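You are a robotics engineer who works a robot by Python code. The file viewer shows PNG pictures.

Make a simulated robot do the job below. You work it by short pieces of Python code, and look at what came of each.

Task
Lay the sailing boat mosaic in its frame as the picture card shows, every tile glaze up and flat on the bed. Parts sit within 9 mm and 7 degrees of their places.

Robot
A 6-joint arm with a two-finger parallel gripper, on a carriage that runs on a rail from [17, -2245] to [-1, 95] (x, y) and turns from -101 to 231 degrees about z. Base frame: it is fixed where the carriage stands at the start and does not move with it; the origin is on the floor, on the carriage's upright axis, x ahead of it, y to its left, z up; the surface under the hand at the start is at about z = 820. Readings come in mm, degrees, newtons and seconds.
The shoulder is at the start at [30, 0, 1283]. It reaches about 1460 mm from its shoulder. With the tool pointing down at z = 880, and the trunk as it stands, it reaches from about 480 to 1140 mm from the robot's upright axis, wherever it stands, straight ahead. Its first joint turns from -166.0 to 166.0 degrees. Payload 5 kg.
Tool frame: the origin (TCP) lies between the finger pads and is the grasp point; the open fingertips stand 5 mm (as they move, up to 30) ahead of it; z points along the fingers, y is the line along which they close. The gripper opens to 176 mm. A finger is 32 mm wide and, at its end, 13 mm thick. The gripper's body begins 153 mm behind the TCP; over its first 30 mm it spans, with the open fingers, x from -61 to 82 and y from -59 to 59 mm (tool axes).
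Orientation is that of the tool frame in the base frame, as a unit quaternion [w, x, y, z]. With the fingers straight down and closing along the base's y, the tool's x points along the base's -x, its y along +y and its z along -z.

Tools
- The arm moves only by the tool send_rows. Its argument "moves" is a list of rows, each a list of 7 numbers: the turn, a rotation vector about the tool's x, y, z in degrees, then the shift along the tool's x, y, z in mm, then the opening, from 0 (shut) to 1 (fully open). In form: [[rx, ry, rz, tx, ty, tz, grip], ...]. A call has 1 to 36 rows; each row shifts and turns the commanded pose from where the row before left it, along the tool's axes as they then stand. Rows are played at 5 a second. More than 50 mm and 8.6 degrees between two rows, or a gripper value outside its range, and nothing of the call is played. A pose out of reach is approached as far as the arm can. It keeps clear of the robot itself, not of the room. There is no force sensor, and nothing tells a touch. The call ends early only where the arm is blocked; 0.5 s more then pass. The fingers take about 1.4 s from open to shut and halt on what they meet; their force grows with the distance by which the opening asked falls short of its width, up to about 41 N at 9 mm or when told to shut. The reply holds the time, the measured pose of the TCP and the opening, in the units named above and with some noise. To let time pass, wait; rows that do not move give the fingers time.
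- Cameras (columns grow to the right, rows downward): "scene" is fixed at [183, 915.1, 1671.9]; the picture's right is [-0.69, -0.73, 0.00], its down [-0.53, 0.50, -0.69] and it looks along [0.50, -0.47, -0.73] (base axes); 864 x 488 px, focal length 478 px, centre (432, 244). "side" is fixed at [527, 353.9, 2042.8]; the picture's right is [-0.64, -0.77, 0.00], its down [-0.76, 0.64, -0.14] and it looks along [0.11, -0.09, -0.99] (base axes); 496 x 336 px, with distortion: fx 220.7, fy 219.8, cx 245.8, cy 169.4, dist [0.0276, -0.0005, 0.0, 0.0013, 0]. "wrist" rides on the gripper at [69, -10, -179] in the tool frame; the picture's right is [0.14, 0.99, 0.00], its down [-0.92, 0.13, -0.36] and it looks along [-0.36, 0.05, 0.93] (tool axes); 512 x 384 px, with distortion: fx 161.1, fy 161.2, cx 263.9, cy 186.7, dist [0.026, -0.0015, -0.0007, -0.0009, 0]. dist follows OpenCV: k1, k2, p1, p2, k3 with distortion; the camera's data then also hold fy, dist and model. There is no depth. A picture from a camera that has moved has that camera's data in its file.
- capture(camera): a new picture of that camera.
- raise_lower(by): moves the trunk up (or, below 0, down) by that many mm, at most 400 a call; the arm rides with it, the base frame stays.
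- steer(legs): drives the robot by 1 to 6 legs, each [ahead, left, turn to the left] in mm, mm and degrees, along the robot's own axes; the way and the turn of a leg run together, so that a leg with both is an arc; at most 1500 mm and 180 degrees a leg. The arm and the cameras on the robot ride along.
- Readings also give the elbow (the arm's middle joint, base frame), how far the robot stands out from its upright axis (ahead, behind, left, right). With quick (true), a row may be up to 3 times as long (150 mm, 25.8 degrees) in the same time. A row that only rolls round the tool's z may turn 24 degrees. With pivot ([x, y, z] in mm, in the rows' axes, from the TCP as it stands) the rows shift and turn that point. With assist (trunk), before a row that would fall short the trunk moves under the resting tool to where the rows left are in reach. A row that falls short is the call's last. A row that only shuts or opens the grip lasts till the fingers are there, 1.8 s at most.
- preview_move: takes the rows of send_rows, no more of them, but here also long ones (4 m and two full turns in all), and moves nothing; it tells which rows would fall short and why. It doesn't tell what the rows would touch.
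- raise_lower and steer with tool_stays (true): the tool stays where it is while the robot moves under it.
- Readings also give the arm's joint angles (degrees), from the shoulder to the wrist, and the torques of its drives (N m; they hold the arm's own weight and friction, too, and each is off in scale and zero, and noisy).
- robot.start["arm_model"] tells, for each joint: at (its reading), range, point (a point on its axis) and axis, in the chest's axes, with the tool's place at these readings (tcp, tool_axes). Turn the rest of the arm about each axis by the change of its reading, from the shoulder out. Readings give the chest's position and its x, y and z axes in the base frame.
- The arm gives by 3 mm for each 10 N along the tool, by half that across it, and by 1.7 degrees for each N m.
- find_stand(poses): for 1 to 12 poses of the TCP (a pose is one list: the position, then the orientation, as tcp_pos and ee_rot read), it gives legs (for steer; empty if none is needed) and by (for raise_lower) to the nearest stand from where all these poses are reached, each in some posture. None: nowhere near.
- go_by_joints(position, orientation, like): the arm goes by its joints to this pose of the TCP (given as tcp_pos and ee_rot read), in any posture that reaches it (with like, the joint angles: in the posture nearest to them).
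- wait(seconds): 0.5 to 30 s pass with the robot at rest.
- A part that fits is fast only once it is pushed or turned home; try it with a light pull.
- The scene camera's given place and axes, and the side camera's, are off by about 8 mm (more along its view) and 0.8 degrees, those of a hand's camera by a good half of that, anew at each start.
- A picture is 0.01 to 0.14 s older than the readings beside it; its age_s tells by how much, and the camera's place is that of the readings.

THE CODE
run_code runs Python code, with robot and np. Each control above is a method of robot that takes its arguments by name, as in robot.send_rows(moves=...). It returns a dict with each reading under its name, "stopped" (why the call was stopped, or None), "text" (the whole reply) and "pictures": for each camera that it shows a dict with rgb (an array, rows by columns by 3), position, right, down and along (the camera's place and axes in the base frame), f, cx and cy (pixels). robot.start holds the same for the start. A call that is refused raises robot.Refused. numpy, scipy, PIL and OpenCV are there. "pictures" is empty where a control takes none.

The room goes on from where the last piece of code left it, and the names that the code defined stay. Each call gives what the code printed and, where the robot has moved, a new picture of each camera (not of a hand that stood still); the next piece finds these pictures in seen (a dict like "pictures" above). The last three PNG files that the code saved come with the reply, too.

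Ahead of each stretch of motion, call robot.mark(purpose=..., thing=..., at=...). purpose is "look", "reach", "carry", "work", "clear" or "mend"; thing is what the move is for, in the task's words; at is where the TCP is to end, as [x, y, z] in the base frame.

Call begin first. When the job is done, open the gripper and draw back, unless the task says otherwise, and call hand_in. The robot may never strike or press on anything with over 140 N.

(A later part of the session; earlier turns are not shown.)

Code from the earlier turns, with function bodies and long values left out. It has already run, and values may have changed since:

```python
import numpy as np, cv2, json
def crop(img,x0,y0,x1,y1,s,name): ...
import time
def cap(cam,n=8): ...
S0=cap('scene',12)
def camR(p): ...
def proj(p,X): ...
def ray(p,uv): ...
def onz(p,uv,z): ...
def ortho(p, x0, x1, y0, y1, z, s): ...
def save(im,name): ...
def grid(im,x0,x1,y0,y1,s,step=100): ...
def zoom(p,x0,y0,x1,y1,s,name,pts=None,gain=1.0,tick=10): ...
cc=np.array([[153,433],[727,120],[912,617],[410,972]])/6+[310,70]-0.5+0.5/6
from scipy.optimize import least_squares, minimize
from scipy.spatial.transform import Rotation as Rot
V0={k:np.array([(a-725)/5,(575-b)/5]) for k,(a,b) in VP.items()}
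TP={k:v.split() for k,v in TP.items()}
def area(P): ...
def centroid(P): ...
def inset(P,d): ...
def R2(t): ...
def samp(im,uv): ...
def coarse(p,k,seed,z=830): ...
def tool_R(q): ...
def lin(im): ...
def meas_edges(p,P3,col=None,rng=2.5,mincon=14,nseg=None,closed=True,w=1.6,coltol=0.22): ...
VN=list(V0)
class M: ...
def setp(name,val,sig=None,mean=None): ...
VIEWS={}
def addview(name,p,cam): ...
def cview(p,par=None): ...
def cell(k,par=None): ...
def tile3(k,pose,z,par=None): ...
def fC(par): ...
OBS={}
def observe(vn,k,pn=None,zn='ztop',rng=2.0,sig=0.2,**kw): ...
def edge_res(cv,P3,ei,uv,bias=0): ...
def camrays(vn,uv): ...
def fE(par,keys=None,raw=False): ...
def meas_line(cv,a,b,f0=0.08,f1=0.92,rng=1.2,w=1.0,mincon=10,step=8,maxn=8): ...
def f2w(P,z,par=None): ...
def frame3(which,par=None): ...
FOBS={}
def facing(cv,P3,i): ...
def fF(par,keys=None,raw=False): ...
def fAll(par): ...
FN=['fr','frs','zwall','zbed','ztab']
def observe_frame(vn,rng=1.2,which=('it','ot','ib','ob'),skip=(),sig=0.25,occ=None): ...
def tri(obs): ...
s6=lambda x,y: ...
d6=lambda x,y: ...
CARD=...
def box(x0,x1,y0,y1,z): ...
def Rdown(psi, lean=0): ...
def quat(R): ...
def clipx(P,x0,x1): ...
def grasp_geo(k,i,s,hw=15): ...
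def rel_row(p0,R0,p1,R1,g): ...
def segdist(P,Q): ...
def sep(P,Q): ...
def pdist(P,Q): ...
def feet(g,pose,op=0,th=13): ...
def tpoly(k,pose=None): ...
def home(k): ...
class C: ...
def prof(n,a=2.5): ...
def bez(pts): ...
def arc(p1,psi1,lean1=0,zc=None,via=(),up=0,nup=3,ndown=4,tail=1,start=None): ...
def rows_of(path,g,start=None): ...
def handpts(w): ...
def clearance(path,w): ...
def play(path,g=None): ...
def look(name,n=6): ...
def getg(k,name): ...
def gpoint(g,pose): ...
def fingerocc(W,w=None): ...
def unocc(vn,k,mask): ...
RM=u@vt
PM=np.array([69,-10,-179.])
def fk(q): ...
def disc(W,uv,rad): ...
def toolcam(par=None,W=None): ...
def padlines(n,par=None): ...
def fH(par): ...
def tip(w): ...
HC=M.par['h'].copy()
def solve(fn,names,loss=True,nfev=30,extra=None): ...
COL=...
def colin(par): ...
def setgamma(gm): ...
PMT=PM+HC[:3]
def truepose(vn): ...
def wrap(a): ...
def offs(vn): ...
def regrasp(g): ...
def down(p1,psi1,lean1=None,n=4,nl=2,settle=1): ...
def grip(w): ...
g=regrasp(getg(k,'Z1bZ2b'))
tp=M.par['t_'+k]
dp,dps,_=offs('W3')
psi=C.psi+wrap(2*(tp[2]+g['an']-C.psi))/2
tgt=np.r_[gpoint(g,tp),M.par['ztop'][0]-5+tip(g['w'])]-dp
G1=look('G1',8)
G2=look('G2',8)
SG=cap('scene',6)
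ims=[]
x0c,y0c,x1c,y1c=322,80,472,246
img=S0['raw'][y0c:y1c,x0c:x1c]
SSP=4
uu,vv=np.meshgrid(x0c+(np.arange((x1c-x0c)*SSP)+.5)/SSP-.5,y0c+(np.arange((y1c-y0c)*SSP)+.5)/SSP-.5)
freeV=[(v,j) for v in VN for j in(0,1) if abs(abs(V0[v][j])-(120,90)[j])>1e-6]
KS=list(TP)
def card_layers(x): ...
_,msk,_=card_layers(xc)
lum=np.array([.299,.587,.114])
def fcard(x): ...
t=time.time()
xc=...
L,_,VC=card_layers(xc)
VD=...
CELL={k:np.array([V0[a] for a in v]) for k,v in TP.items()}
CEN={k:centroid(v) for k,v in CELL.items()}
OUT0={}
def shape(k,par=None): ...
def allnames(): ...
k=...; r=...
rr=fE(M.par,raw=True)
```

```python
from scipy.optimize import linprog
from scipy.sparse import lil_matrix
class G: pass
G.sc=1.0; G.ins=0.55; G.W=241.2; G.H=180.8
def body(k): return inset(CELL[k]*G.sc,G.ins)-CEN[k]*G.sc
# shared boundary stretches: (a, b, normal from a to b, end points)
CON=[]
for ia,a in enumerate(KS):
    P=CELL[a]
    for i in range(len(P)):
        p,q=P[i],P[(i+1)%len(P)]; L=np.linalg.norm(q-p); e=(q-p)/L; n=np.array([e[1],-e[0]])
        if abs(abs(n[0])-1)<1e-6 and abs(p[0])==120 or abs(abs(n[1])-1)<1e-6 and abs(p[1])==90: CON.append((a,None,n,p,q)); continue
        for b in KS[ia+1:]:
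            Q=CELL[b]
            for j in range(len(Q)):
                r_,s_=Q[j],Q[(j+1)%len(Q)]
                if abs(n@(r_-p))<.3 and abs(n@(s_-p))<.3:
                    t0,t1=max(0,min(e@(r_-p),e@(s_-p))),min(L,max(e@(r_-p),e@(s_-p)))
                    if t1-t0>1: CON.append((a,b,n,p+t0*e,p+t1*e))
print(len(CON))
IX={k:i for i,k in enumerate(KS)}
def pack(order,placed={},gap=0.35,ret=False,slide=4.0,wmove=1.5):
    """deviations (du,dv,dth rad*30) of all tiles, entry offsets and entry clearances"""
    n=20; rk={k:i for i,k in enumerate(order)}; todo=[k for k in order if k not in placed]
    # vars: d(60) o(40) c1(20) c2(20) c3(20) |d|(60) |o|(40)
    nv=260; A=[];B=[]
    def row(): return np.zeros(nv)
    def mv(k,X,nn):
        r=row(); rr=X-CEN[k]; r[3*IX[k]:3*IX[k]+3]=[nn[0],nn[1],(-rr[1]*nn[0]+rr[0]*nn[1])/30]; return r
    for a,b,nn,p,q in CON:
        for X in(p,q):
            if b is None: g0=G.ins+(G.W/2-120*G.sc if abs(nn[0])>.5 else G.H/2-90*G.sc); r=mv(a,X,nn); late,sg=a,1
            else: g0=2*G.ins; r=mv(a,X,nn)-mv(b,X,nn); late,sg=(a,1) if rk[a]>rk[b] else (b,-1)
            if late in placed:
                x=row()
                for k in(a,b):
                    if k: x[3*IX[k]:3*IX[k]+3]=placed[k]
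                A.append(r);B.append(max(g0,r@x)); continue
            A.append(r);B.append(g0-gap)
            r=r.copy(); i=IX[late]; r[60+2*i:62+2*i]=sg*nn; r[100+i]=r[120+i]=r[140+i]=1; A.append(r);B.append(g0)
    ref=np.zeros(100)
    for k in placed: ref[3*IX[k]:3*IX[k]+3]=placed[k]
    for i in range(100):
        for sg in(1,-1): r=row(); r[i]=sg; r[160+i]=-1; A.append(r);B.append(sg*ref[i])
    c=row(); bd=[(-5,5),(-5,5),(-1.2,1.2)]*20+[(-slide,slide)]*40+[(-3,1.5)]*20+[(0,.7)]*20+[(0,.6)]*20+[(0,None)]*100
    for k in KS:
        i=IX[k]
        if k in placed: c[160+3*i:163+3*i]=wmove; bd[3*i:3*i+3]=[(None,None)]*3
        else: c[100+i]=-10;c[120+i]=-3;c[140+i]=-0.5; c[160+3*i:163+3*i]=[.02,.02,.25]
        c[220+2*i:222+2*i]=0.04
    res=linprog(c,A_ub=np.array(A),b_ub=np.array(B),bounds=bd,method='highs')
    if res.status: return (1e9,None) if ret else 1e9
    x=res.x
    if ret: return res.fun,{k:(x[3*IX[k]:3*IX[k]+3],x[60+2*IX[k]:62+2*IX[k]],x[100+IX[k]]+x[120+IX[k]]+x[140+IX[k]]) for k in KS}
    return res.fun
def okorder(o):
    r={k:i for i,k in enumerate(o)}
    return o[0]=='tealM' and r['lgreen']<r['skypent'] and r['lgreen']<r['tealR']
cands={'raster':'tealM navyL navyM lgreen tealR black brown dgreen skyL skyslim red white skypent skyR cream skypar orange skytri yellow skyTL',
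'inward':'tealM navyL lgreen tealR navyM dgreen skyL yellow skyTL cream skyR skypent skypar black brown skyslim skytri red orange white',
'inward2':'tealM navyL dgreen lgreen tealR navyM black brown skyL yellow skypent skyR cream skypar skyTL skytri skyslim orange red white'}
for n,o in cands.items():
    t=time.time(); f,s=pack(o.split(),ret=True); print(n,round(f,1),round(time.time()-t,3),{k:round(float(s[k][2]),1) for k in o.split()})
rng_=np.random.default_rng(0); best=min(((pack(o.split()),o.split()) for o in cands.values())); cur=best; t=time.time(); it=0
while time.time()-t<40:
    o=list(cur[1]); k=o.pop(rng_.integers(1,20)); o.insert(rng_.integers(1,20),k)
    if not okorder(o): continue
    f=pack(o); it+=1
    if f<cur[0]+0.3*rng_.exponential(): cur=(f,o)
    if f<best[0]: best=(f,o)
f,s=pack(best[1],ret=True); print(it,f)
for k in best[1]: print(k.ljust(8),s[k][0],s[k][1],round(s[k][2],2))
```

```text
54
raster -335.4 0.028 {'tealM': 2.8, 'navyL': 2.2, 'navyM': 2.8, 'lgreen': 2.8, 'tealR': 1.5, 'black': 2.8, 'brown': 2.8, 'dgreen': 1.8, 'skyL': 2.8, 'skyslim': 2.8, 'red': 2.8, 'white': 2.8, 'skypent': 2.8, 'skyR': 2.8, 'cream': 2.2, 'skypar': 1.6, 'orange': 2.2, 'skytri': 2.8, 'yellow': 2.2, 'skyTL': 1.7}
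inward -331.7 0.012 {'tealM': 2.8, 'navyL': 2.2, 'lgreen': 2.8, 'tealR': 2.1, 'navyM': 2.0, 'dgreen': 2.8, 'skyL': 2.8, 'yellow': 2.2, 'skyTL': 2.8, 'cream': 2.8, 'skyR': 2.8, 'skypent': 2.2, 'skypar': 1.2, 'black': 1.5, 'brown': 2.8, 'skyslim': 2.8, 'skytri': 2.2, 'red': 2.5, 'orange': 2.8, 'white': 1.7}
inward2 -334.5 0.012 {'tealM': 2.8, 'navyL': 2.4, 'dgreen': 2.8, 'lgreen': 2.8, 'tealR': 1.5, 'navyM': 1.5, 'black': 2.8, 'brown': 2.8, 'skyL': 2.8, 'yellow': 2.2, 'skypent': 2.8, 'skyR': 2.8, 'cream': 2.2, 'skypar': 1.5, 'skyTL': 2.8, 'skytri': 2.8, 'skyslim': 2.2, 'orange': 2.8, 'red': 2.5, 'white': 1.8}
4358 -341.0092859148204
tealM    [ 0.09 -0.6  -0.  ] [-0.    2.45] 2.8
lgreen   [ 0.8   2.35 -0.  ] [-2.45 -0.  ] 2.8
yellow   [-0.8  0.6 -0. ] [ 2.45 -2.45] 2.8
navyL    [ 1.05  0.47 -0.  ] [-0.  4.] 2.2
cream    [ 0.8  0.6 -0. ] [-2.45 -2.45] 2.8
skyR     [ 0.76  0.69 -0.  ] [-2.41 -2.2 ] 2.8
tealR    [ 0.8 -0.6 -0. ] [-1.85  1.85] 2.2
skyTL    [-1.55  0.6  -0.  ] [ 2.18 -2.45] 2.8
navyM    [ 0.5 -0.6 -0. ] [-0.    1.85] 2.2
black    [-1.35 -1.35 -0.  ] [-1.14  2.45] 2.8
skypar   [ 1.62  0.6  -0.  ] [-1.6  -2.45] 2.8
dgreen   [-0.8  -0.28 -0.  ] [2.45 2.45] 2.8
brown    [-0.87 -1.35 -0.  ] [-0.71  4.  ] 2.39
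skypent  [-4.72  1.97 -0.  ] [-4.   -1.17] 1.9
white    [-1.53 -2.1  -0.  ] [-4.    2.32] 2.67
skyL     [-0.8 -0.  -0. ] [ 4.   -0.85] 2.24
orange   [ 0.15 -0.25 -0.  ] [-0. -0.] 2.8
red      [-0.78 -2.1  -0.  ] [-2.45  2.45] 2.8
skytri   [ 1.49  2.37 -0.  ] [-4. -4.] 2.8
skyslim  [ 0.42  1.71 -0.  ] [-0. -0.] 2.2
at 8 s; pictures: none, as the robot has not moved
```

```python
ORDER=list(best[1]); PLACED={}; ONTABLE=set(TP)
def polymask(cv,polys,grow=2):
    m=np.zeros((384,512),np.uint8)
    for P in polys:
        c=(P-cv['position'])@cv['R'].T
        if (c[:,2]<20).any() or (np.hypot(c[:,0],c[:,1])/c[:,2]>2.2).any(): continue
        cv2.fillConvexPoly(m,cv2.convexHull(np.round(proj(cv,P)).astype(np.int32)),1)
    return cv2.dilate(m,np.ones((2*grow+1,2*grow+1),np.uint8)) if grow else m
def fingerocc(W,grow=1):
    w=W['w']; cv=toolcam(dict(h=HC),W); t=tip(w); polys=[]
    for sg in(-1,1):
        polys+=[np.array(a,float) for a in([(x,sg*y,z) for x in(-16,16) for y in(w/2,w/2+15) for z in(t,t-34)],[(x,sg*y,z) for x in(-18,19) for y in(w/2,w/2+33) for z in(t-30,t-108)],
                   [(x,sg*y,z) for x in(-20,20) for y,z in((w/2+6,t-90),(w/2+34,t-90),(22,-140),(58,-140))])]
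    m=np.zeros((384,512),np.uint8)
    for P in polys: cv2.fillConvexPoly(m,cv2.convexHull(np.round(proj(cv,P)).astype(np.int32)),1)
    m[282:]=1
    return cv2.dilate(m,np.ones((2*grow+1,2*grow+1),np.uint8)) if grow else m
class Hd: k=None
def held3(k,q,par=None):
    P=np.c_[shape(k,par),np.zeros(len(TP[k]))]
    return P@(Rot.from_rotvec(np.radians([q[4],q[5],0])).as_matrix()@Rot.from_euler('z',q[2],degrees=True).as_matrix()).T+[q[0],q[1],q[3]]
def q2T(q): return np.array([q[0],q[1],q[3]]),Rot.from_rotvec(np.radians([q[4],q[5],0])).as_matrix()@Rot.from_euler('z',q[2],degrees=True).as_matrix()
def T2q(p,R):
    ax=np.cross([0,0,1],R[:,2]); s=np.linalg.norm(ax); rv=ax/s*np.arcsin(s) if s>1e-9 else ax
    Rz=Rot.from_rotvec(-rv).as_matrix()@R
    return np.array([p[0],p[1],np.degrees(np.arctan2(Rz[1,0],Rz[0,0])),p[2],*np.degrees(rv[:2])])
def held_pred(vn):
    p,R,_=truepose(vn); return T2q(p+R@Hd.p,R@Hd.R)
def set_held(vn,q):
    p,R,_=truepose(vn); a,Ra=q2T(q); Hd.p=R.T@(a-p); Hd.R=R.T@Ra
def inmask(m,uv): return m[np.clip(np.round(uv[...,1]).astype(int),0,383),np.clip(np.round(uv[...,0]).astype(int),0,511)]>0
def fit_held(vn,q0,rngs=(3,1.5,1.0),free=False):
    k=Hd.k; cv=cview(VIEWS[vn]); q=np.array(q0,float); sig=np.array([5,5,8,2,5,5] if free else [5,5,8,.01,.01,.01])
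    for rng in rngs:
        e=meas_edges(cv,held3(k,q),rng=rng,coltol=0.9,w=1.4)
        ei=np.array([a[0] for a in e]); uv=np.array([a[1] for a in e]); con=np.array([a[2] for a in e]); d=camrays(vn,uv)
        def f(x): return np.r_[(edge_res(cv,held3(k,x[:6]),ei,d)-x[6])/(0.15*np.sqrt(1+(30/con)**2)),(x[:6]-q0)/sig,x[6]/0.2]
        s=least_squares(f,np.r_[q,0],loss='soft_l1',f_scale=1.5); q=s.x[:6]
    r=edge_res(cv,held3(k,q),ei,d); Hd.pts=uv; Hd.sd=np.sqrt(np.diag(np.linalg.inv(s.jac.T@s.jac)))
    Hd.info=f"held: {len(r)} pts, per edge {[round(float(r[ei==i].mean()),2) if (ei==i).any() else None for i in range(len(TP[k]))]} rms {(r-s.x[6]).std():.2f} sd {Hd.sd[:3]}"
    return q
def localize(vn,rngs=(2.0,1.0)):
    W=VIEWS[vn]; setp('n_'+vn,np.zeros(6),[.7,.7,.7,.1,.1,.1]); fm=fingerocc(W,2)
    for rng in rngs:
        cv=cview(W); mk=fm.copy()
        if Hd.k: P=held3(Hd.k,held_pred(vn)); mk|=polymask(cv,[np.vstack([P,P-[0,0,12]])],4)
        mt=mk|polymask(cv,[CARD,np.vstack([frame3('ot'),frame3('ob')])],2)
        for k in ONTABLE:
            if k!=Hd.k and np.linalg.norm(M.par['t_'+k][:2]-W['cmd'][0][:2])<380: observe(vn,k,rng=rng); unocc(vn,k,mt)
        mp=polymask(cv,[tile3(k,M.par['p_'+k],M.par['zpl'][0]) for k in PLACED],4)|mk
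        observe_frame(vn,rng,which=('ot','ob'),occ=lambda u:inmask(mk,u),sig=0.15); observe_frame(vn,rng,which=('it','ib'),occ=lambda u:inmask(mp,u),sig=0.15)
        ke=[a for a in OBS if a[0]==vn]; kf=[a for a in FOBS if a[0]==vn]
        fn=lambda par:np.concatenate(([fE(par,ke)] if ke else [])+([fF(par,kf)] if kf else [])+[np.zeros(0)])
        r=solve(fn,['n_'+vn],nfev=6)
    o=offs(vn); print(f"{vn}: {len(r)} pts rms {r.std():.2f} n {M.par['n_'+vn]} off {o[0]} {o[1]:.2f} tilt {o[2][:2]}")
setp('zpl',842.8,0.7)
def dev_of(k,q):
    """deviation of a world pose from the tile's home, in the mosaic's axes"""
    fr=M.par['fr']; return np.r_[R2(np.radians(fr[2])).T@(np.array(q[:2])-fr[:2])-CEN[k]*G.sc,np.radians(wrap(q[2]-fr[2]))*30]
def pose_of(k,d): return np.r_[f2w(CEN[k]*G.sc+d[:2],0)[:2],M.par['fr'][2]+np.degrees(d[2]/30)]
def cmd_for(q_now,q_goal,vn):
    """commanded pose that takes the held tile from q_now (seen in vn) to q_goal = x,y,th,ztop"""
    cp,cps,cl=VIEWS[vn]['cmd']; p,R,_=truepose(vn); da=wrap(q_goal[2]-q_now[2])
    p1=np.r_[np.array(q_goal[:2])+R2(np.radians(da))@(p[:2]-q_now[:2]),p[2]+q_goal[3]-q_now[3]]
    return cp+p1-p,cps+da
def showW(vn,name,half=(75,60),s=9,extra=(),held=None,ctr=(265,178)):
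    W=VIEWS[vn]; cv=cview(W); L=[proj(cv,frame3('it'))]+[proj(cv,P) for P in extra]
    if held is not None: L.append(proj(cv,held3(Hd.k,held)))
    b=(ctr[0]-half[0],ctr[1]-half[1],ctr[0]+half[0],ctr[1]+half[1])
    return zoom(W,*b,s,name,L,gain=1.25)
Hd.k='tealM'; tp=M.par['t_tealM']; q=fit_held('G2',[*tp,M.par['ztop'][0],0,0]); print(q,Hd.info); set_held('G2',q); print(Hd.p)
f,PL=pack(ORDER,ret=True); d,o,c=PL['tealM']
goal=pose_of('tealM',d+[*o,0]); p1,ps1=cmd_for(q,[*goal,842.3+12.5+6],'G2'); print(p1,ps1)
pa=arc(p1,ps1,zc=C.p[2]+48,up=1,nup=4,ndown=5); pa.append(pa[-1]); print(clearance(pa,41))
robot.mark(purpose='carry',thing='teal water tile, middle left',at=p1.round().tolist())
play(pa); ONTABLE.discard('tealM'); look('H1'); localize('H1')
q0=held_pred('H1'); q=fit_held('H1',q0); print(q0,q,Hd.info,'\nfree',fit_held('H1',q0,free=True),Hd.sd,'\ndev',dev_of('tealM',q),'want',d+[*o,0])
showW('H1','a.png',held=q)
```

```text
[ 710.91 -208.04  104.85  832.24   -0.     -0.  ] held: 17 pts, per edge [-0.1, -0.33, -0.11, -1.03] rms 0.35 sd [0.12 0.1  0.29]
[ 0.51  1.14 23.36]
[569.61 309.06 884.77] 90.35706974415677
{'card': 173, 'wall': 335, 'table2': 152, 'j7': (-61, 58), 'rows': 25}
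t 13.7 cmd [569.61 309.06 884.77] psi 90.4 err [-0.71 -0.56 -0.77] rot [-0.16 -0.   -0.03] grip 41.0 (asked 35.7) tq [0.08, -72.16, 0.39, -4.28, -0.28, 0.07, 0.26]
H1: 55 pts rms 1.86 n [-0.25  1.03  2.09  0.36 -0.15  0.19] off [ 0.2   0.18 -1.24] -0.30 tilt [-0.34 -0.24]
[568.64 308.78 -89.97 860.16  -0.52  -0.26] [568.26 309.06 -89.86 860.16  -0.52  -0.26] held: 20 pts, per edge [-0.19, -0.55, -0.15, -0.8] rms 0.32 sd [0.1  0.11 0.25] 
free [567.82 309.   -90.74 858.89   3.86  -6.01] [0.14 0.62 0.33 2.05 1.04 1.83 0.19] 
dev [-1.73 -0.15 -0.12] want [0.09 1.85 0.  ]
at 14 s; pictures: scene, wrist, side, a.png
```

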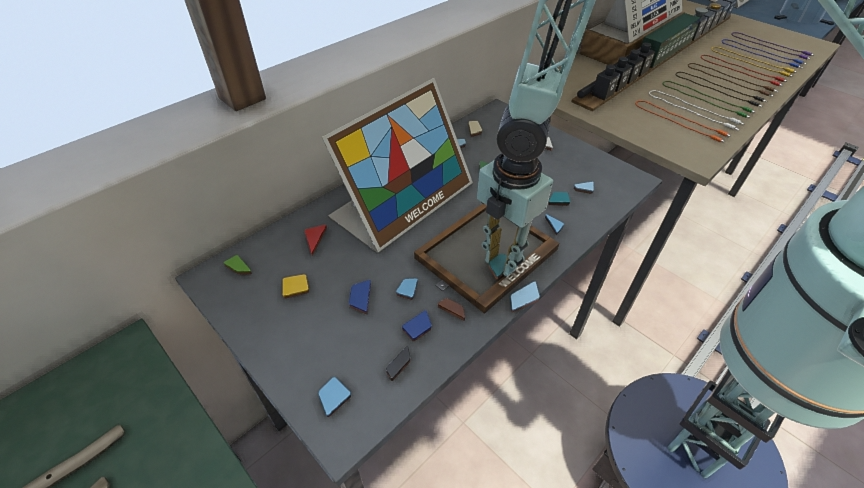

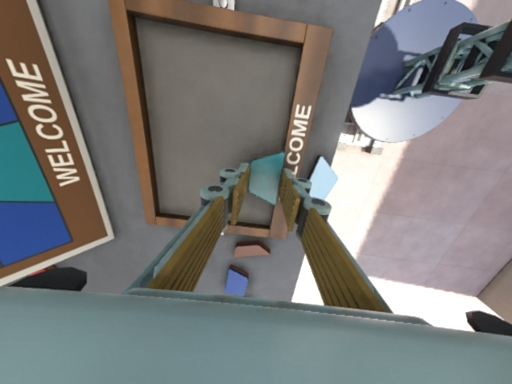

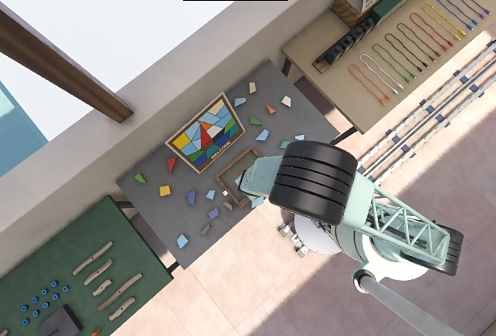

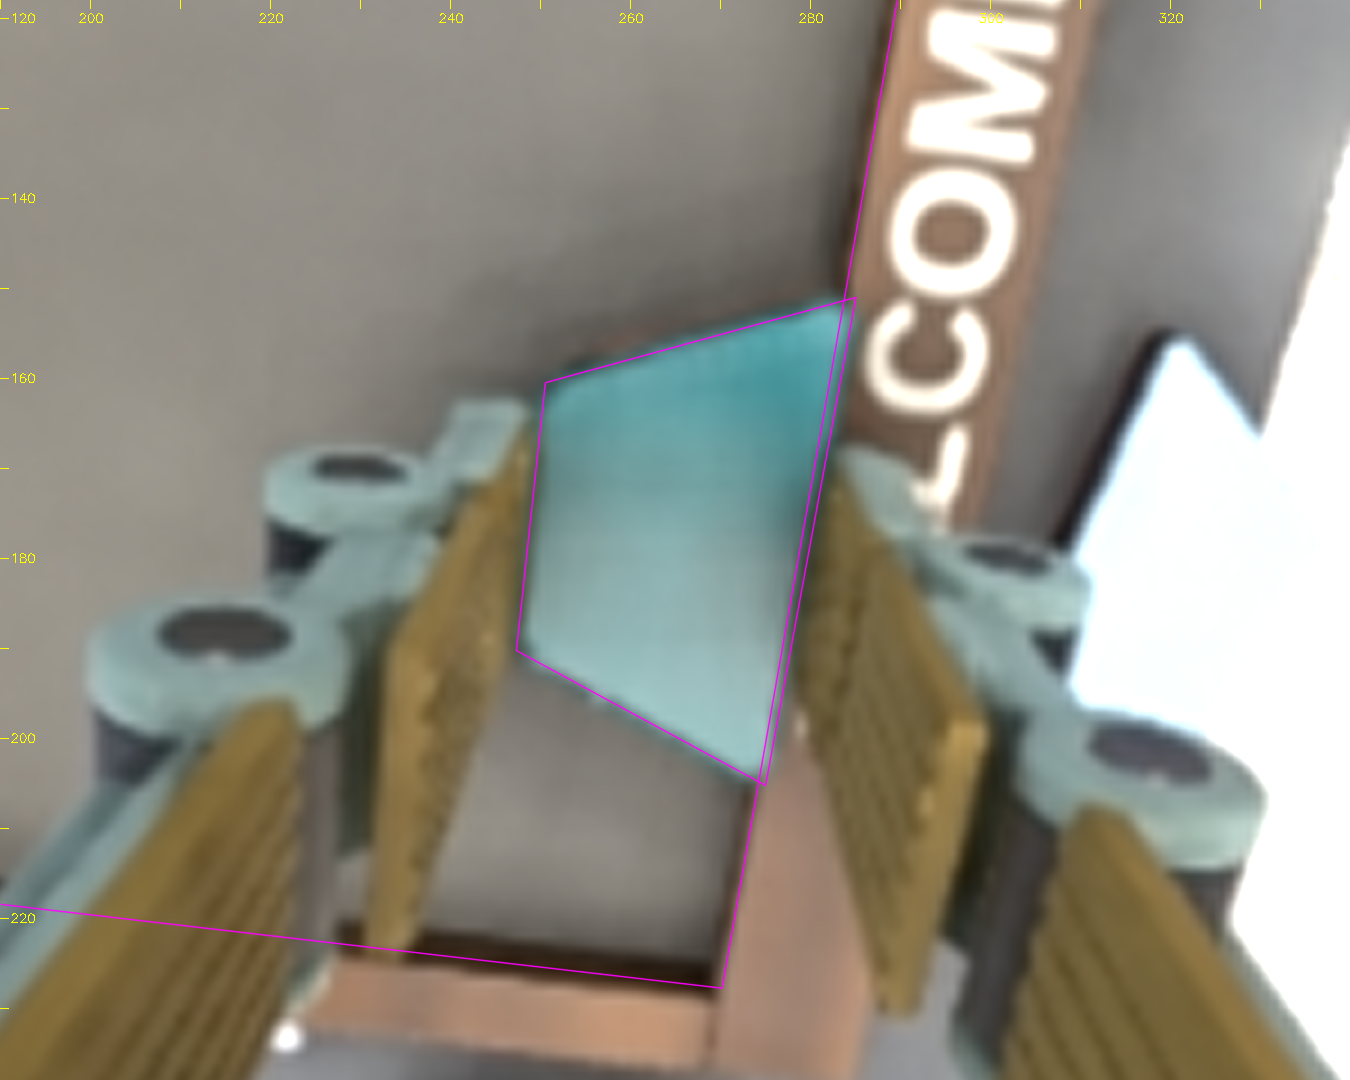

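```python
def frame_report(vn):
    for key,r in zip(FOBS,fF(M.par,raw=True)):
        if key[0]==vn: print(key,{int(i):r[FOBS[key][0]==i].round(1).tolist() for i in set(FOBS[key][0])})
frame_report('H1')
for it in range(2):
    r=solve(fAll,allnames(),nfev=8); localize('H1',(1.2,1.0))
r=solve(fAll,allnames(),nfev=8)
for n in allnames():
    if n[:2] not in('t_','v_'): print(n,M.par[n].round(4).tolist() if n=='scale' else M.par[n],M.sd[n])
frame_report('H1'); print(offs('H1'))
cv=cview(VIEWS['H1'])
zoom(VIEWS['H1'],100,0,350,300,4.5,'a.png',[u for key in FOBS if key[0]=='H1' for u in FOBS[key][1]]+[u for key in OBS if key[0]=='H1' for u in OBS[key][3]],gain=1.2)
```

```text
('H1', 'ot') {1: [-0.2, -0.3, -0.3, -0.1, -0.3], 3: [0.2, 0.0, 0.0, 0.2, 0.2, 0.0, 0.0, 0.0]}
('H1', 'it') {3: [0.0, 0.0, 0.0, 0.0, -0.1, -0.0, 0.0, -0.1]}
('H1', 'ib') {2: [-0.1, -0.1, 0.0, 0.0, 0.1, 0.3, 0.4, 0.4], 3: [-0.4, -0.2, -0.2, -0.2, -0.2, -0.1, -0.1, -0.2]}
H1: 61 pts rms 1.24 n [-0.04 -0.07  1.26  0.2  -0.06  0.1 ] off [ 0.01 -0.33 -0.69] -0.18 tilt [-0.2  -0.17]
H1: 62 pts rms 1.47 n [ 0.01 -0.24  1.23  0.16 -0.07  0.09] off [ 0.02 -0.38 -0.69] -0.17 tilt [-0.16 -0.18]
c_scene [ 3.22 -0.16 -8.59 -0.37  1.05  0.25] [1.98 1.26 2.13 0.05 0.08 0.07]
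c_side [-6.28  0.28 -8.15 -0.05 -0.11  0.35] [3.55 3.86 2.02 0.17 0.16 0.09]
c_wrist [ 0.81  2.02  3.77 -0.3  -0.47 -0.25] [0.31 0.4  0.47 0.06 0.06 0.08]
ztop [833.15] [0.71]
inset [0.39] [0.06]
scale [0.9829] [0.]
b_scene [0.1] [0.02]
b_side [-0.13] [0.03]
b_wrist [0.03] [0.03]
fr [639.2  276.8  -89.57] [0.65 0.67 0.1 ]
frs [242.32 180.24  15.39  14.36  15.6   26.87] [0.5  0.45 0.24 0.21 0.1  0.35]
zwall [843.06] [0.71]
zbed [831.43] [0.73]
ztab [820.3] [0.77]
n_W0 [-0.11  0.25  0.52  0.    0.09  0.04] [0.51 0.5  0.54 0.06 0.05 0.05]
n_W1 [ 0.27 -0.2  -0.46 -0.06  0.04 -0.1 ] [0.44 0.45 0.43 0.06 0.06 0.05]
n_W2 [-0.26 -0.01 -0.63  0.03 -0.06  0.04] [0.35 0.36 0.32 0.06 0.05 0.05]
n_W3 [ 0.02  0.83 -0.19 -0.01 -0.06 -0.01] [0.35 0.36 0.32 0.06 0.05 0.05]
n_G1 [-0.04  0.13 -0.06 -0.04 -0.   -0.06] [0.35 0.38 0.33 0.07 0.05 0.05]
n_G2 [-0.22 -0.13  0.02 -0.05  0.04 -0.03] [0.37 0.39 0.33 0.08 0.05 0.05]
n_H1 [-0.02 -0.29  1.31  0.15 -0.08  0.09] [0.6  0.6  0.43 0.07 0.08 0.07]
('H1', 'ot') {1: [0.0, -0.1, -0.1, 0.0, -0.2], 3: [0.1, -0.2, -0.0, -0.0, -0.0, -0.0, -0.0, -0.0]}
('H1', 'it') {3: [0.1, 0.1, 0.0, 0.0, -0.1, -0.0, 0.0, -0.1]}
('H1', 'ib') {0: [0.6, 0.6], 2: [-0.0, -0.1, 0.0, -0.1, 0.0, 0.1, 0.3, 0.2], 3: [-0.2, -0.1, -0.0, -0.2, -0.0, 0.0, 0.0, -0.0]}
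(array([ 0.06, -0.43, -0.77]), np.float64(-0.17344561460328123), array([-0.15, -0.18, -0.  ]))
at 14 s; pictures: a.png
```

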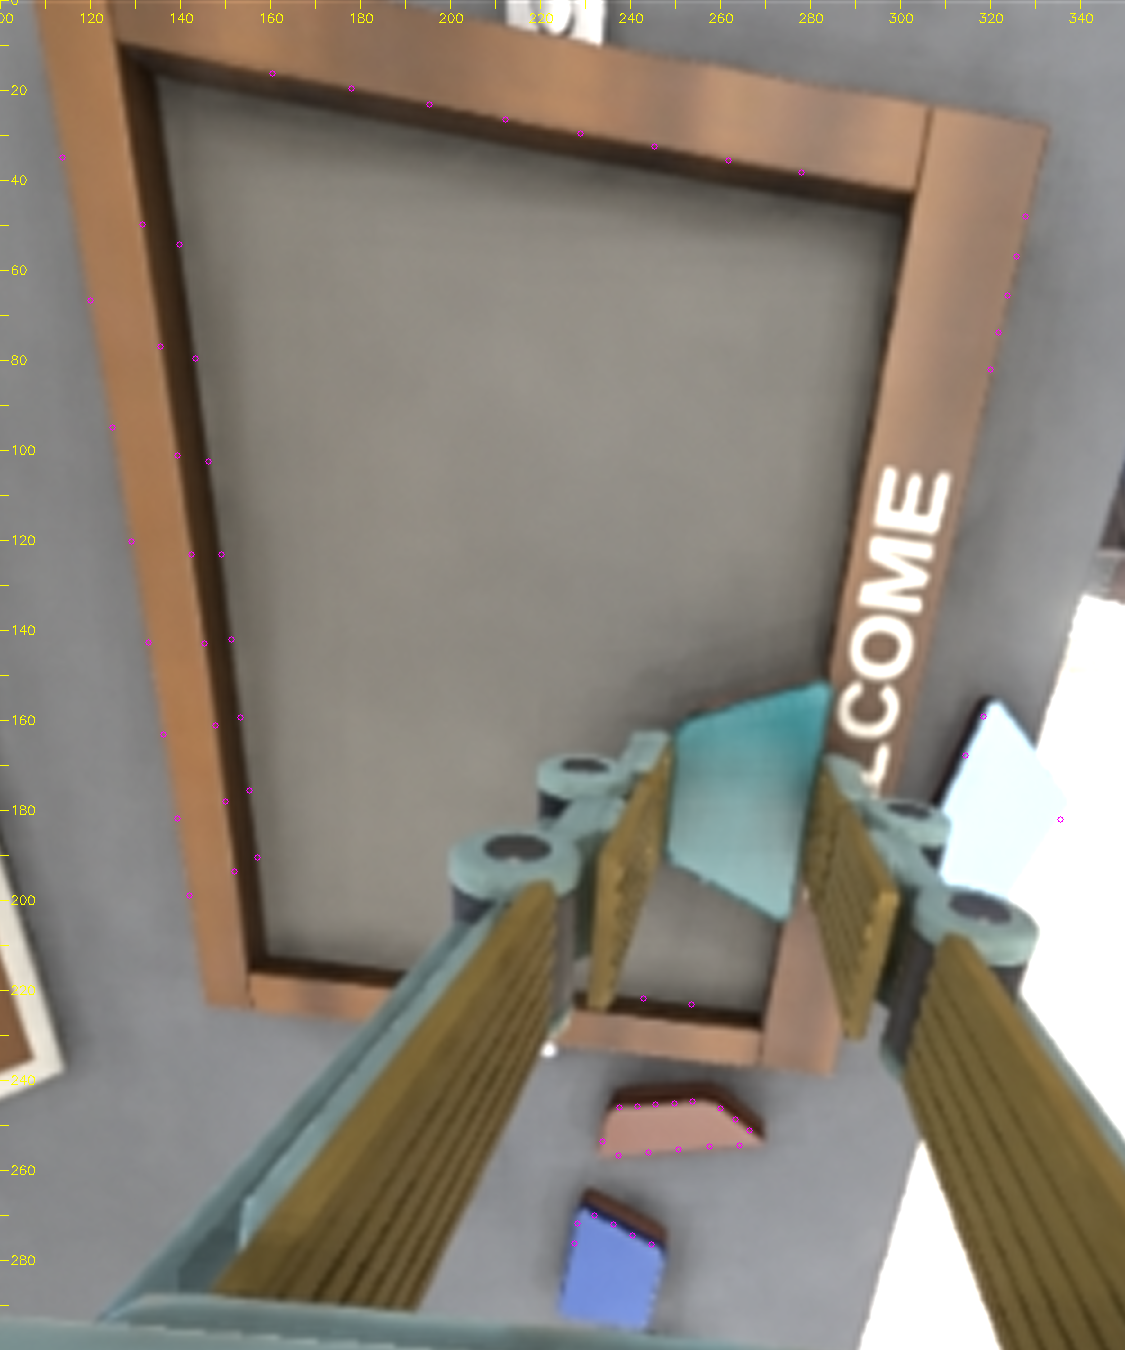

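```python
def meas_line(cv,a,b,f0=0.08,f1=0.92,rng=1.2,w=1.0,mincon=10,step=8,maxn=10,pol=None):
    im=cv['img']; H_,W_=im.shape[:2]; out=[]
    ca=(np.array([a,b])-cv['position'])@cv['R'].T
    if (ca[:,2]<25).any(): return out
    L=np.linalg.norm(np.diff(proj(cv,a+np.array([f0,f1])[:,None]*(b-a)),axis=0))
    m=int(np.clip(L/step,1,maxn)); ts=np.arange(-rng-w-0.6,rng+w+0.61,0.2); k=int(round(w/0.2))
    for s in range(m):
        fs=f0+(f1-f0)*(s+(np.arange(12)+.5)/12)/m; X=a+fs[:,None]*(b-a)
        c=(X-cv['position'])@cv['R'].T
        if (np.hypot(c[:,0],c[:,1])/c[:,2]>2.0).any(): continue
        q=proj(cv,X); d=q[-1]-q[0]; d/=np.linalg.norm(d); nn=np.array([d[1],-d[0]])
        if q.min()<4 or q[:,0].max()>W_-5 or q[:,1].max()>H_-5: continue
        pr=samp(im,q[:,None,:]+ts[None,:,None]*nn).mean(0)
        df=pr[k-2:-k-2]-pr[k+2:len(pr)-k+2]
        g=np.linalg.norm(df,axis=1) if pol is None else df@pol; j=np.argmax(g)+k
        if g.max()<=0: continue
        ci,co=pr[j-k],pr[j+k]; con=np.linalg.norm(ci-co)
        if con<mincon: continue
        al=(pr[j-k:j+k+1]-co)@(ci-co)/con**2
        z=np.where((al[:-1]>=0.5)&(al[1:]<0.5))[0]
        if len(z)==0: continue
        z=z[np.argmin(abs(z-k))]; t=ts[j-k+z]+0.2*(al[z]-0.5)/(al[z]-al[z+1])
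        if abs(t)>rng: continue
        out.append((q[5:7].mean(0)+t*nn,con,np.sign(ci.sum()-co.sum()),ci,co,q[[0,-1]]))
    return out
POL=dict(it=np.array([1.3,.3,-.7]),ot=-np.array([1.3,.3,-.7]),ib=-np.ones(3),ob=np.ones(3))
def observe_frame(vn,rng=1.2,which=('it','ot','ib','ob'),sig=0.25,occ=None):
    cv=cview(VIEWS[vn]); near=VIEWS[vn]['cam']=='wrist' and vn not in('W0',)
    for wh in which:
        P3=frame3(wh); ei=[];uv=[];br=[]
        FOBS.pop((vn,wh),None)
        for i in range(4):
            fc=facing(cv,P3,i)*(1 if wh[0]=='o' else -1)
            a,b=P3[i],P3[(i+1)%4]
            top=frame3(wh[0]+'t'); bot=frame3(wh[0]+'b')
            e=top[(i+1)%4]-top[i]; mid=top[i]+e/2
            q=proj(cv,[mid,mid+e*0.01,(bot[i]+bot[(i+1)%4])/2]); d=q[1]-q[0]; d/=np.linalg.norm(d); wpx=abs(d[0]*(q[2]-q[0])[1]-d[1]*(q[2]-q[0])[0])
            if wh[1]=='b' and (fc<0 or wpx<2.3): continue
            if wh[1]=='t' and fc>0 and 0.5<wpx<1.8: continue
            rs=[(0.06,0.2),(0.8,0.94)] if i==1 and wh[1]=='t' and not(near and rng<1.6) else ([(0.07,0.4),(0.58,0.93)] if wh[0]=='o' and i in(0,2) else [(0.07,0.93)])
            for f0,f1 in rs:
              for o in meas_line(cv,a,b,f0,f1,rng=rng,pol=POL[wh],maxn=int(3+9*(f1-f0))):
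                if occ is not None and (occ(o[0]) or occ(o[5]).any()): continue
                ei.append(i);uv.append(o[0]);br.append(o[2])
        if len(ei): FOBS[vn,wh]=(np.array(ei),np.array(uv),np.array(br),sig)
for key in [a for a in FOBS if a[0]=='H1']: del FOBS[key]
for key in [a for a in OBS if a[0]=='H1']: del OBS[key]
solve(fAll,allnames(),nfev=8)
localize('H1',(5,3,2)); frame_report('H1')
for it in range(2):
    r=solve(fAll,allnames(),nfev=8); localize('H1',(1.5,1.2))
r=solve(fAll,allnames(),nfev=8)
for n in allnames():
    if n[:2] not in('t_','v_'): print(n,M.par[n].round(4).tolist() if n=='scale' else M.par[n],M.sd[n])
frame_report('H1'); print(offs('H1'))
zoom(VIEWS['H1'],100,0,350,300,4.5,'a.png',[u for key in FOBS if key[0]=='H1' for u in FOBS[key][1]]+[u for key in OBS if key[0]=='H1' for u in OBS[key][3]],gain=1.2)
```

```text
H1: 92 pts rms 1.73 n [-0.94 -3.03 -0.57  0.18  0.14  0.3 ] off [ 0.34 -3.95 -0.03] -0.29 tilt [-0.22  0.09]
('H1', 'ot') {0: [0.1, 0.1, -0.4], 1: [0.1, 0.1, 0.1, 0.1], 2: [0.1, 0.1, -0.1, 0.2, 0.3], 3: [0.0, 0.0, 0.0, 0.0, 0.1, 0.2, 0.2, 0.2, 0.2]}
('H1', 'it') {0: [-0.0, -0.0], 2: [-0.1, -0.0, -0.1, -0.0, -0.1, -0.0, 0.2, 0.2, 0.2, 0.2], 3: [0.0, 0.2, 0.1, 0.1, 0.1, 0.0, 0.0, 0.2, 0.2]}
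('H1', 'ib') {0: [-0.2, -0.2], 2: [-0.8, -0.8, -0.8, -0.6, -0.7, -0.6, -0.5, -0.6, -0.4, -0.5], 3: [-0.3, -0.3, -0.2, -0.2, -0.2, -0.1, 0.0, 0.0, -0.1]}
H1: 93 pts rms 0.97 n [-0.09 -0.53  0.03  0.13  0.09  0.21] off [-0.58 -1.83  0.34] -0.23 tilt [-0.16  0.02]
H1: 93 pts rms 0.98 n [-0.1  -0.57  0.03  0.13  0.09  0.21] off [-0.56 -1.84  0.33] -0.22 tilt [-0.15  0.02]
c_scene [  5.54   1.78 -13.72  -0.38   0.86   0.26] [1.92 1.23 2.11 0.05 0.07 0.07]
c_side [ -3.09   3.44 -10.77   0.03  -0.31   0.31] [3.52 3.89 2.   0.17 0.16 0.09]
c_wrist [ 1.05  1.39  3.54 -0.35 -0.43 -0.25] [0.3  0.4  0.47 0.06 0.06 0.08]
ztop [831.66] [0.71]
inset [0.4] [0.06]
scale [0.9879] [0.]
b_scene [0.1] [0.02]
b_side [-0.13] [0.03]
b_wrist [0.03] [0.03]
fr [638.98 278.99 -89.6 ] [0.65 0.66 0.1 ]
frs [241.85 181.56  15.68  15.3   15.41  27.53] [0.45 0.45 0.18 0.08 0.09 0.34]
zwall [841.79] [0.71]
zbed [829.56] [0.73]
ztab [819.23] [0.76]
n_W0 [ 0.58  0.31 -0.22 -0.02  0.   -0.02] [0.51 0.5  0.54 0.06 0.05 0.05]
n_W1 [ 0.16 -0.14 -0.49 -0.05  0.04 -0.11] [0.44 0.45 0.43 0.06 0.06 0.05]
n_W2 [-0.18 -0.16 -0.31  0.03 -0.08  0.03] [0.35 0.36 0.32 0.06 0.05 0.05]
n_W3 [ 0.09  0.68  0.12 -0.01 -0.08 -0.02] [0.35 0.36 0.32 0.06 0.05 0.05]
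n_G1 [ 0.01 -0.06  0.42 -0.03 -0.02 -0.08] [0.35 0.38 0.33 0.07 0.05 0.05]
n_G2 [-0.17 -0.33  0.5  -0.04  0.02 -0.05] [0.37 0.39 0.33 0.08 0.05 0.05]
n_H1 [-0.12 -0.57  0.03  0.13  0.09  0.21] [0.6  0.6  0.42 0.06 0.07 0.06]
('H1', 'ot') {0: [0.0, 0.1, -0.4], 1: [0.0, 0.0, -0.0, -0.0, -0.0], 2: [0.0, 0.0, -0.3, 0.0, 0.2], 3: [0.0, 0.0, -0.1, 0.0, 0.0, 0.0, 0.0, 0.0, 0.0]}
('H1', 'it') {0: [-0.1, -0.1], 2: [0.1, 0.1, 0.1, 0.1, -0.0, 0.1, 0.2, 0.2, 0.2, 0.2], 3: [-0.0, 0.0, -0.0, -0.0, -0.0, -0.2, -0.2, -0.0, -0.1]}
('H1', 'ib') {0: [-0.0, 0.1], 2: [-0.3, -0.3, -0.3, -0.1, -0.3, -0.2, -0.1, -0.2, -0.1, -0.2], 3: [0.0, -0.0, 0.1, 0.0, 0.0, 0.0, 0.2, 0.2, 0.0]}
(array([-0.55, -1.84,  0.33]), np.float64(-0.2253213236671172), array([-0.15,  0.02,  0.  ]))
at 14 s; pictures: a.png
```

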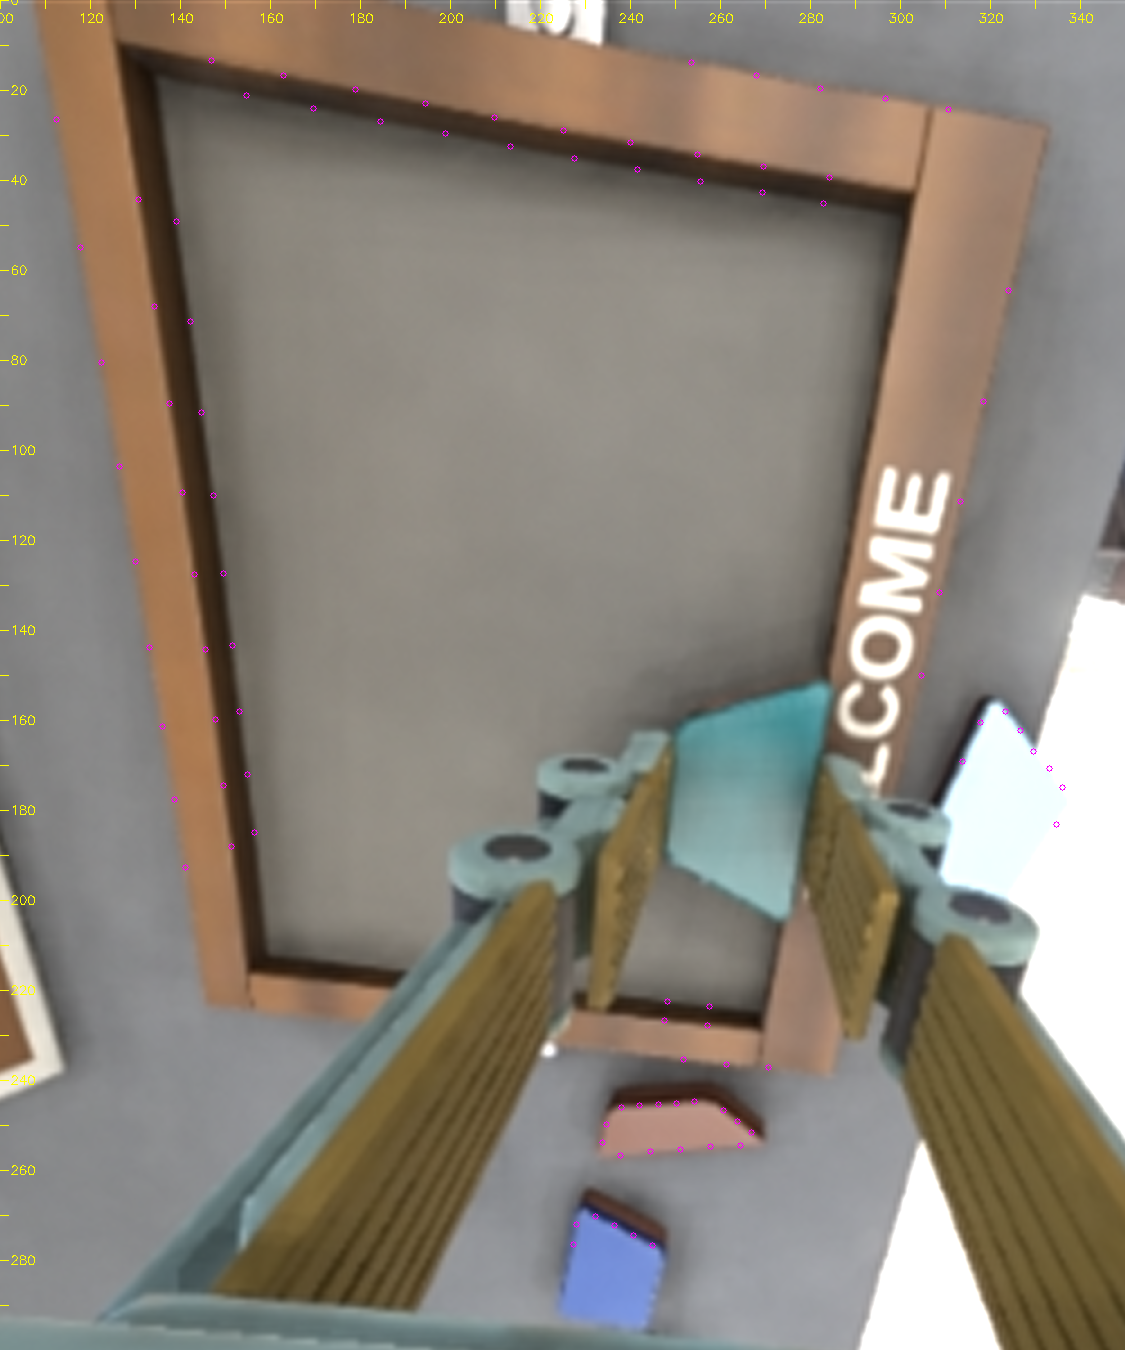

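```python
G.W,G.H=241.7,181.5; setp('zpl',841.8,0.5)
rot=M.par['c_wrist'][3:].copy(); M.pri['h']=(np.r_[M.par['c_wrist'][:3]@RM,rot],np.array([1,1,1,1e-3,1e-3,1e-3])); M.pri['tips']=(np.array([5,24.7,30.]),np.array([.3,.6,.3]))
solve(fH,['h','tips','hw','dk','wo']); print(M.par['h'],M.par['c_wrist'][:3]@RM,M.par['tips'],M.par['hw'],M.par['wo'])
HC=M.par['h'].copy(); RMT=Rot.from_rotvec(np.radians(HC[3:])).as_matrix().T@RM; PMT=PM+HC[:3]
def truepose(vn):
    cv=cview(VIEWS[vn]); R=cv['R'].T@RMT; p=cv['position']-R@PMT
    y=R[:,1]; return p,R,np.degrees(np.arctan2(y[1],y[0]))-90
def fit_held(vn,q0,rngs=(3,1.5,1.0),pad=True):
    k=Hd.k; g=Hd.g; W=VIEWS[vn]; cv=cview(W); q=np.array(q0,float); p,R,_=truepose(vn); w=W['w']; B=np.c_[body(k),np.zeros(len(TP[k]))]
    def padres(x):
        a,Ra=q2T(x); Y=((B@Ra.T+a)-p)@R
        if g['i'] is None: return np.array([(Y[:,1].max()+Y[:,1].min())/2/0.4])
        i=g['i']; j=(i+1)%len(B); e=Y[j]-Y[i]; y0=Y[i,1]-Y[i,0]*e[1]/e[0]
        return np.array([(abs(y0)-(g['wb'] if g['par'] else w)/2)/0.25,np.degrees(np.arctan(e[1]/e[0]))/0.4])
    for rng in rngs:
        e=meas_edges(cv,held3(k,q),rng=rng,coltol=0.9,w=1.4)
        X=(onz(cv,np.array([a[1] for a in e]),q[3])-p)@R; ok=~((abs(X[:,0])<22)&(abs(X[:,1])>w/2-3.5))
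        e=[a for a,o in zip(e,ok) if o]
        ei=np.array([a[0] for a in e]); uv=np.array([a[1] for a in e]); con=np.array([a[2] for a in e]); d=camrays(vn,uv)
        full=lambda x:np.r_[x[:3],q0[3:]]
        def f(x): return np.r_[(edge_res(cv,held3(k,full(x)),ei,d)-x[3])/(0.2*np.sqrt(1+(30/con)**2)),(x[:3]-q0[:3])/[5,5,8],x[3]/0.2,padres(full(x))*(1 if pad else 1e-3)]
        s=least_squares(f,np.r_[q[:3],0],loss='soft_l1',f_scale=2); q=full(s.x)
    r=edge_res(cv,held3(k,q),ei,d); Hd.pts=uv; Hd.sd=np.sqrt(np.diag(np.linalg.inv(s.jac.T@s.jac)))
    Hd.info=f"held {len(r)} pts, edges {[round(float(r[ei==i].mean()),2) if (ei==i).any() else None for i in range(len(TP[k]))]} rms {(r-s.x[3]).std():.2f} sd {Hd.sd[:3]} pad {padres(q)*[.25,.4][:len(padres(q))]}"
    return q
def localize(vn,rngs=(3,1.5,1.1)):
    W=VIEWS[vn]; setp('n_'+vn,np.zeros(6),[.7,.7,.7,.13,.13,.15]); fm=fingerocc(W,2)
    for rng in rngs:
        cv=cview(W); mk=fm.copy()
        if Hd.k: P=held3(Hd.k,held_pred(vn)); mk|=polymask(cv,[np.vstack([P,P-[0,0,12]])],4)
        mt=mk|polymask(cv,[CARD,np.vstack([frame3('ot'),frame3('ob')])],2)
        for k in ONTABLE:
            if k!=Hd.k and np.linalg.norm(M.par['t_'+k][:2]-W['cmd'][0][:2])<380: observe(vn,k,rng=rng); unocc(vn,k,mt)
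        mp=polymask(cv,[tile3(k,M.par['p_'+k],M.par['zpl'][0]) for k in PLACED],4)|mk
        observe_frame(vn,rng,which=('ot','ob'),occ=lambda u:inmask(mk,u),sig=0.15); observe_frame(vn,rng,which=('it','ib'),occ=lambda u:inmask(mp,u),sig=0.15)
        ke=[a for a in OBS if a[0]==vn]; kf=[a for a in FOBS if a[0]==vn]
        fn=lambda par:np.concatenate(([fE(par,ke)] if ke else [])+([fF(par,kf)] if kf else [])+[np.zeros(0)])
        r=solve(fn,['n_'+vn],nfev=6)
    o=offs(vn); print(f"{vn}: {len(r)} pts rms {r.std():.2f} n {M.par['n_'+vn]} off {o[0]} {o[1]:.2f} tilt {o[2][:2]}")
def bodyw(g):
    Q=body(g['k'])@R2(np.radians(g['an'])); Cc=clipx(Q,g['s']-15,g['s']+15); return Cc[:,1].max()-Q[g['i'],1]
Hd.g=g=regrasp(getg('tealM','Z1bZ2b')); g['wb']=bodyw(g)
q=fit_held('G2',np.r_[M.par['t_tealM'],M.par['ztop'][0],0,0]); set_held('G2',q); print(Hd.p,Hd.info)
q0=held_pred('H1'); q=fit_held('H1',q0); print(q0,q,Hd.info); print('no pad',fit_held('H1',q0,pad=False)); set_held('H1',q)
depth=tip(41)-Hd.p[2]; print('depth',depth)
f,PL=pack(ORDER,ret=True); d,o,c=PL['tealM']; print('dev',dev_of('tealM',q),'want',d,o)
zrel=M.par['zwall'][0]+1.0+depth
p1,ps1=cmd_for(q,[*pose_of('tealM',d+[*o,0]),zrel],'H1'); print(p1-C.p,ps1-C.psi)
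robot.mark(purpose='carry',thing='teal water tile, middle left',at=p1.round().tolist())
play(down(p1,ps1,n=3,nl=1)); look('H2'); localize('H2')
q0=held_pred('H2'); q=fit_held('H2',q0); print(q0,q,Hd.info,'\ndev',dev_of('tealM',q),'tip above rim',truepose('H2')[0][2]-tip(41)-M.par['zwall'][0])
showW('H2','a.png',held=q)
```

```text
[-2.44  1.56  2.47 -0.35 -0.43 -0.25] [-2.4  1.4  2.8] [ 4.99 24.6  30.06] [15.45] [0.47]
[ 0.83  1.88 23.54] held 12 pts, edges [-0.08, -0.18, -0.09, None] rms 0.12 sd [0.14 0.12 0.25] pad [-0.21 -0.  ]
[567.44 306.57 -89.86 861.33  -0.33   0.03] [567.38 306.83 -89.8  861.33  -0.33   0.03] held 12 pts, edges [-0.24, -0.33, -0.24, None] rms 0.16 sd [0.14 0.12 0.25] pad [-0.15 -0.07]
no pad [567.44 306.83 -89.76 861.33  -0.33   0.03]
depth 6.4511375200205165
dev [ 2.58 -0.31 -0.11] want [ 0.34 -0.95 -0.  ] [-0.    2.45]
[  1.79   2.25 -12.09] 0.201898494917657
t 14.5 cmd [571.4  311.32 872.67] psi 90.6 err [-0.2  -0.82  0.73] rot [-0.08 -0.08  0.09] grip 41.0 (asked 35.7) tq [-2.84, -71.35, 0.29, -3.09, -0.22, 0.57, 0.28]
H2: 91 pts rms 1.02 n [ 0.45 -0.5   0.33  0.17  0.18  0.22] off [ 1.1  -2.18  1.27] 0.08 tilt [-0.14  0.11]
[570.58 308.56 -89.3  850.41  -0.32   0.11] [570.44 308.52 -89.35 850.41  -0.32   0.11] held 12 pts, edges [-0.16, -0.18, -0.17, None] rms 0.15 sd [0.13 0.12 0.24] pad [-0.01 -0.02] 
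dev [0.91 2.77 0.13] tip above rim 2.161825776494652
at 15 s; pictures: scene, wrist, side, a.png
```

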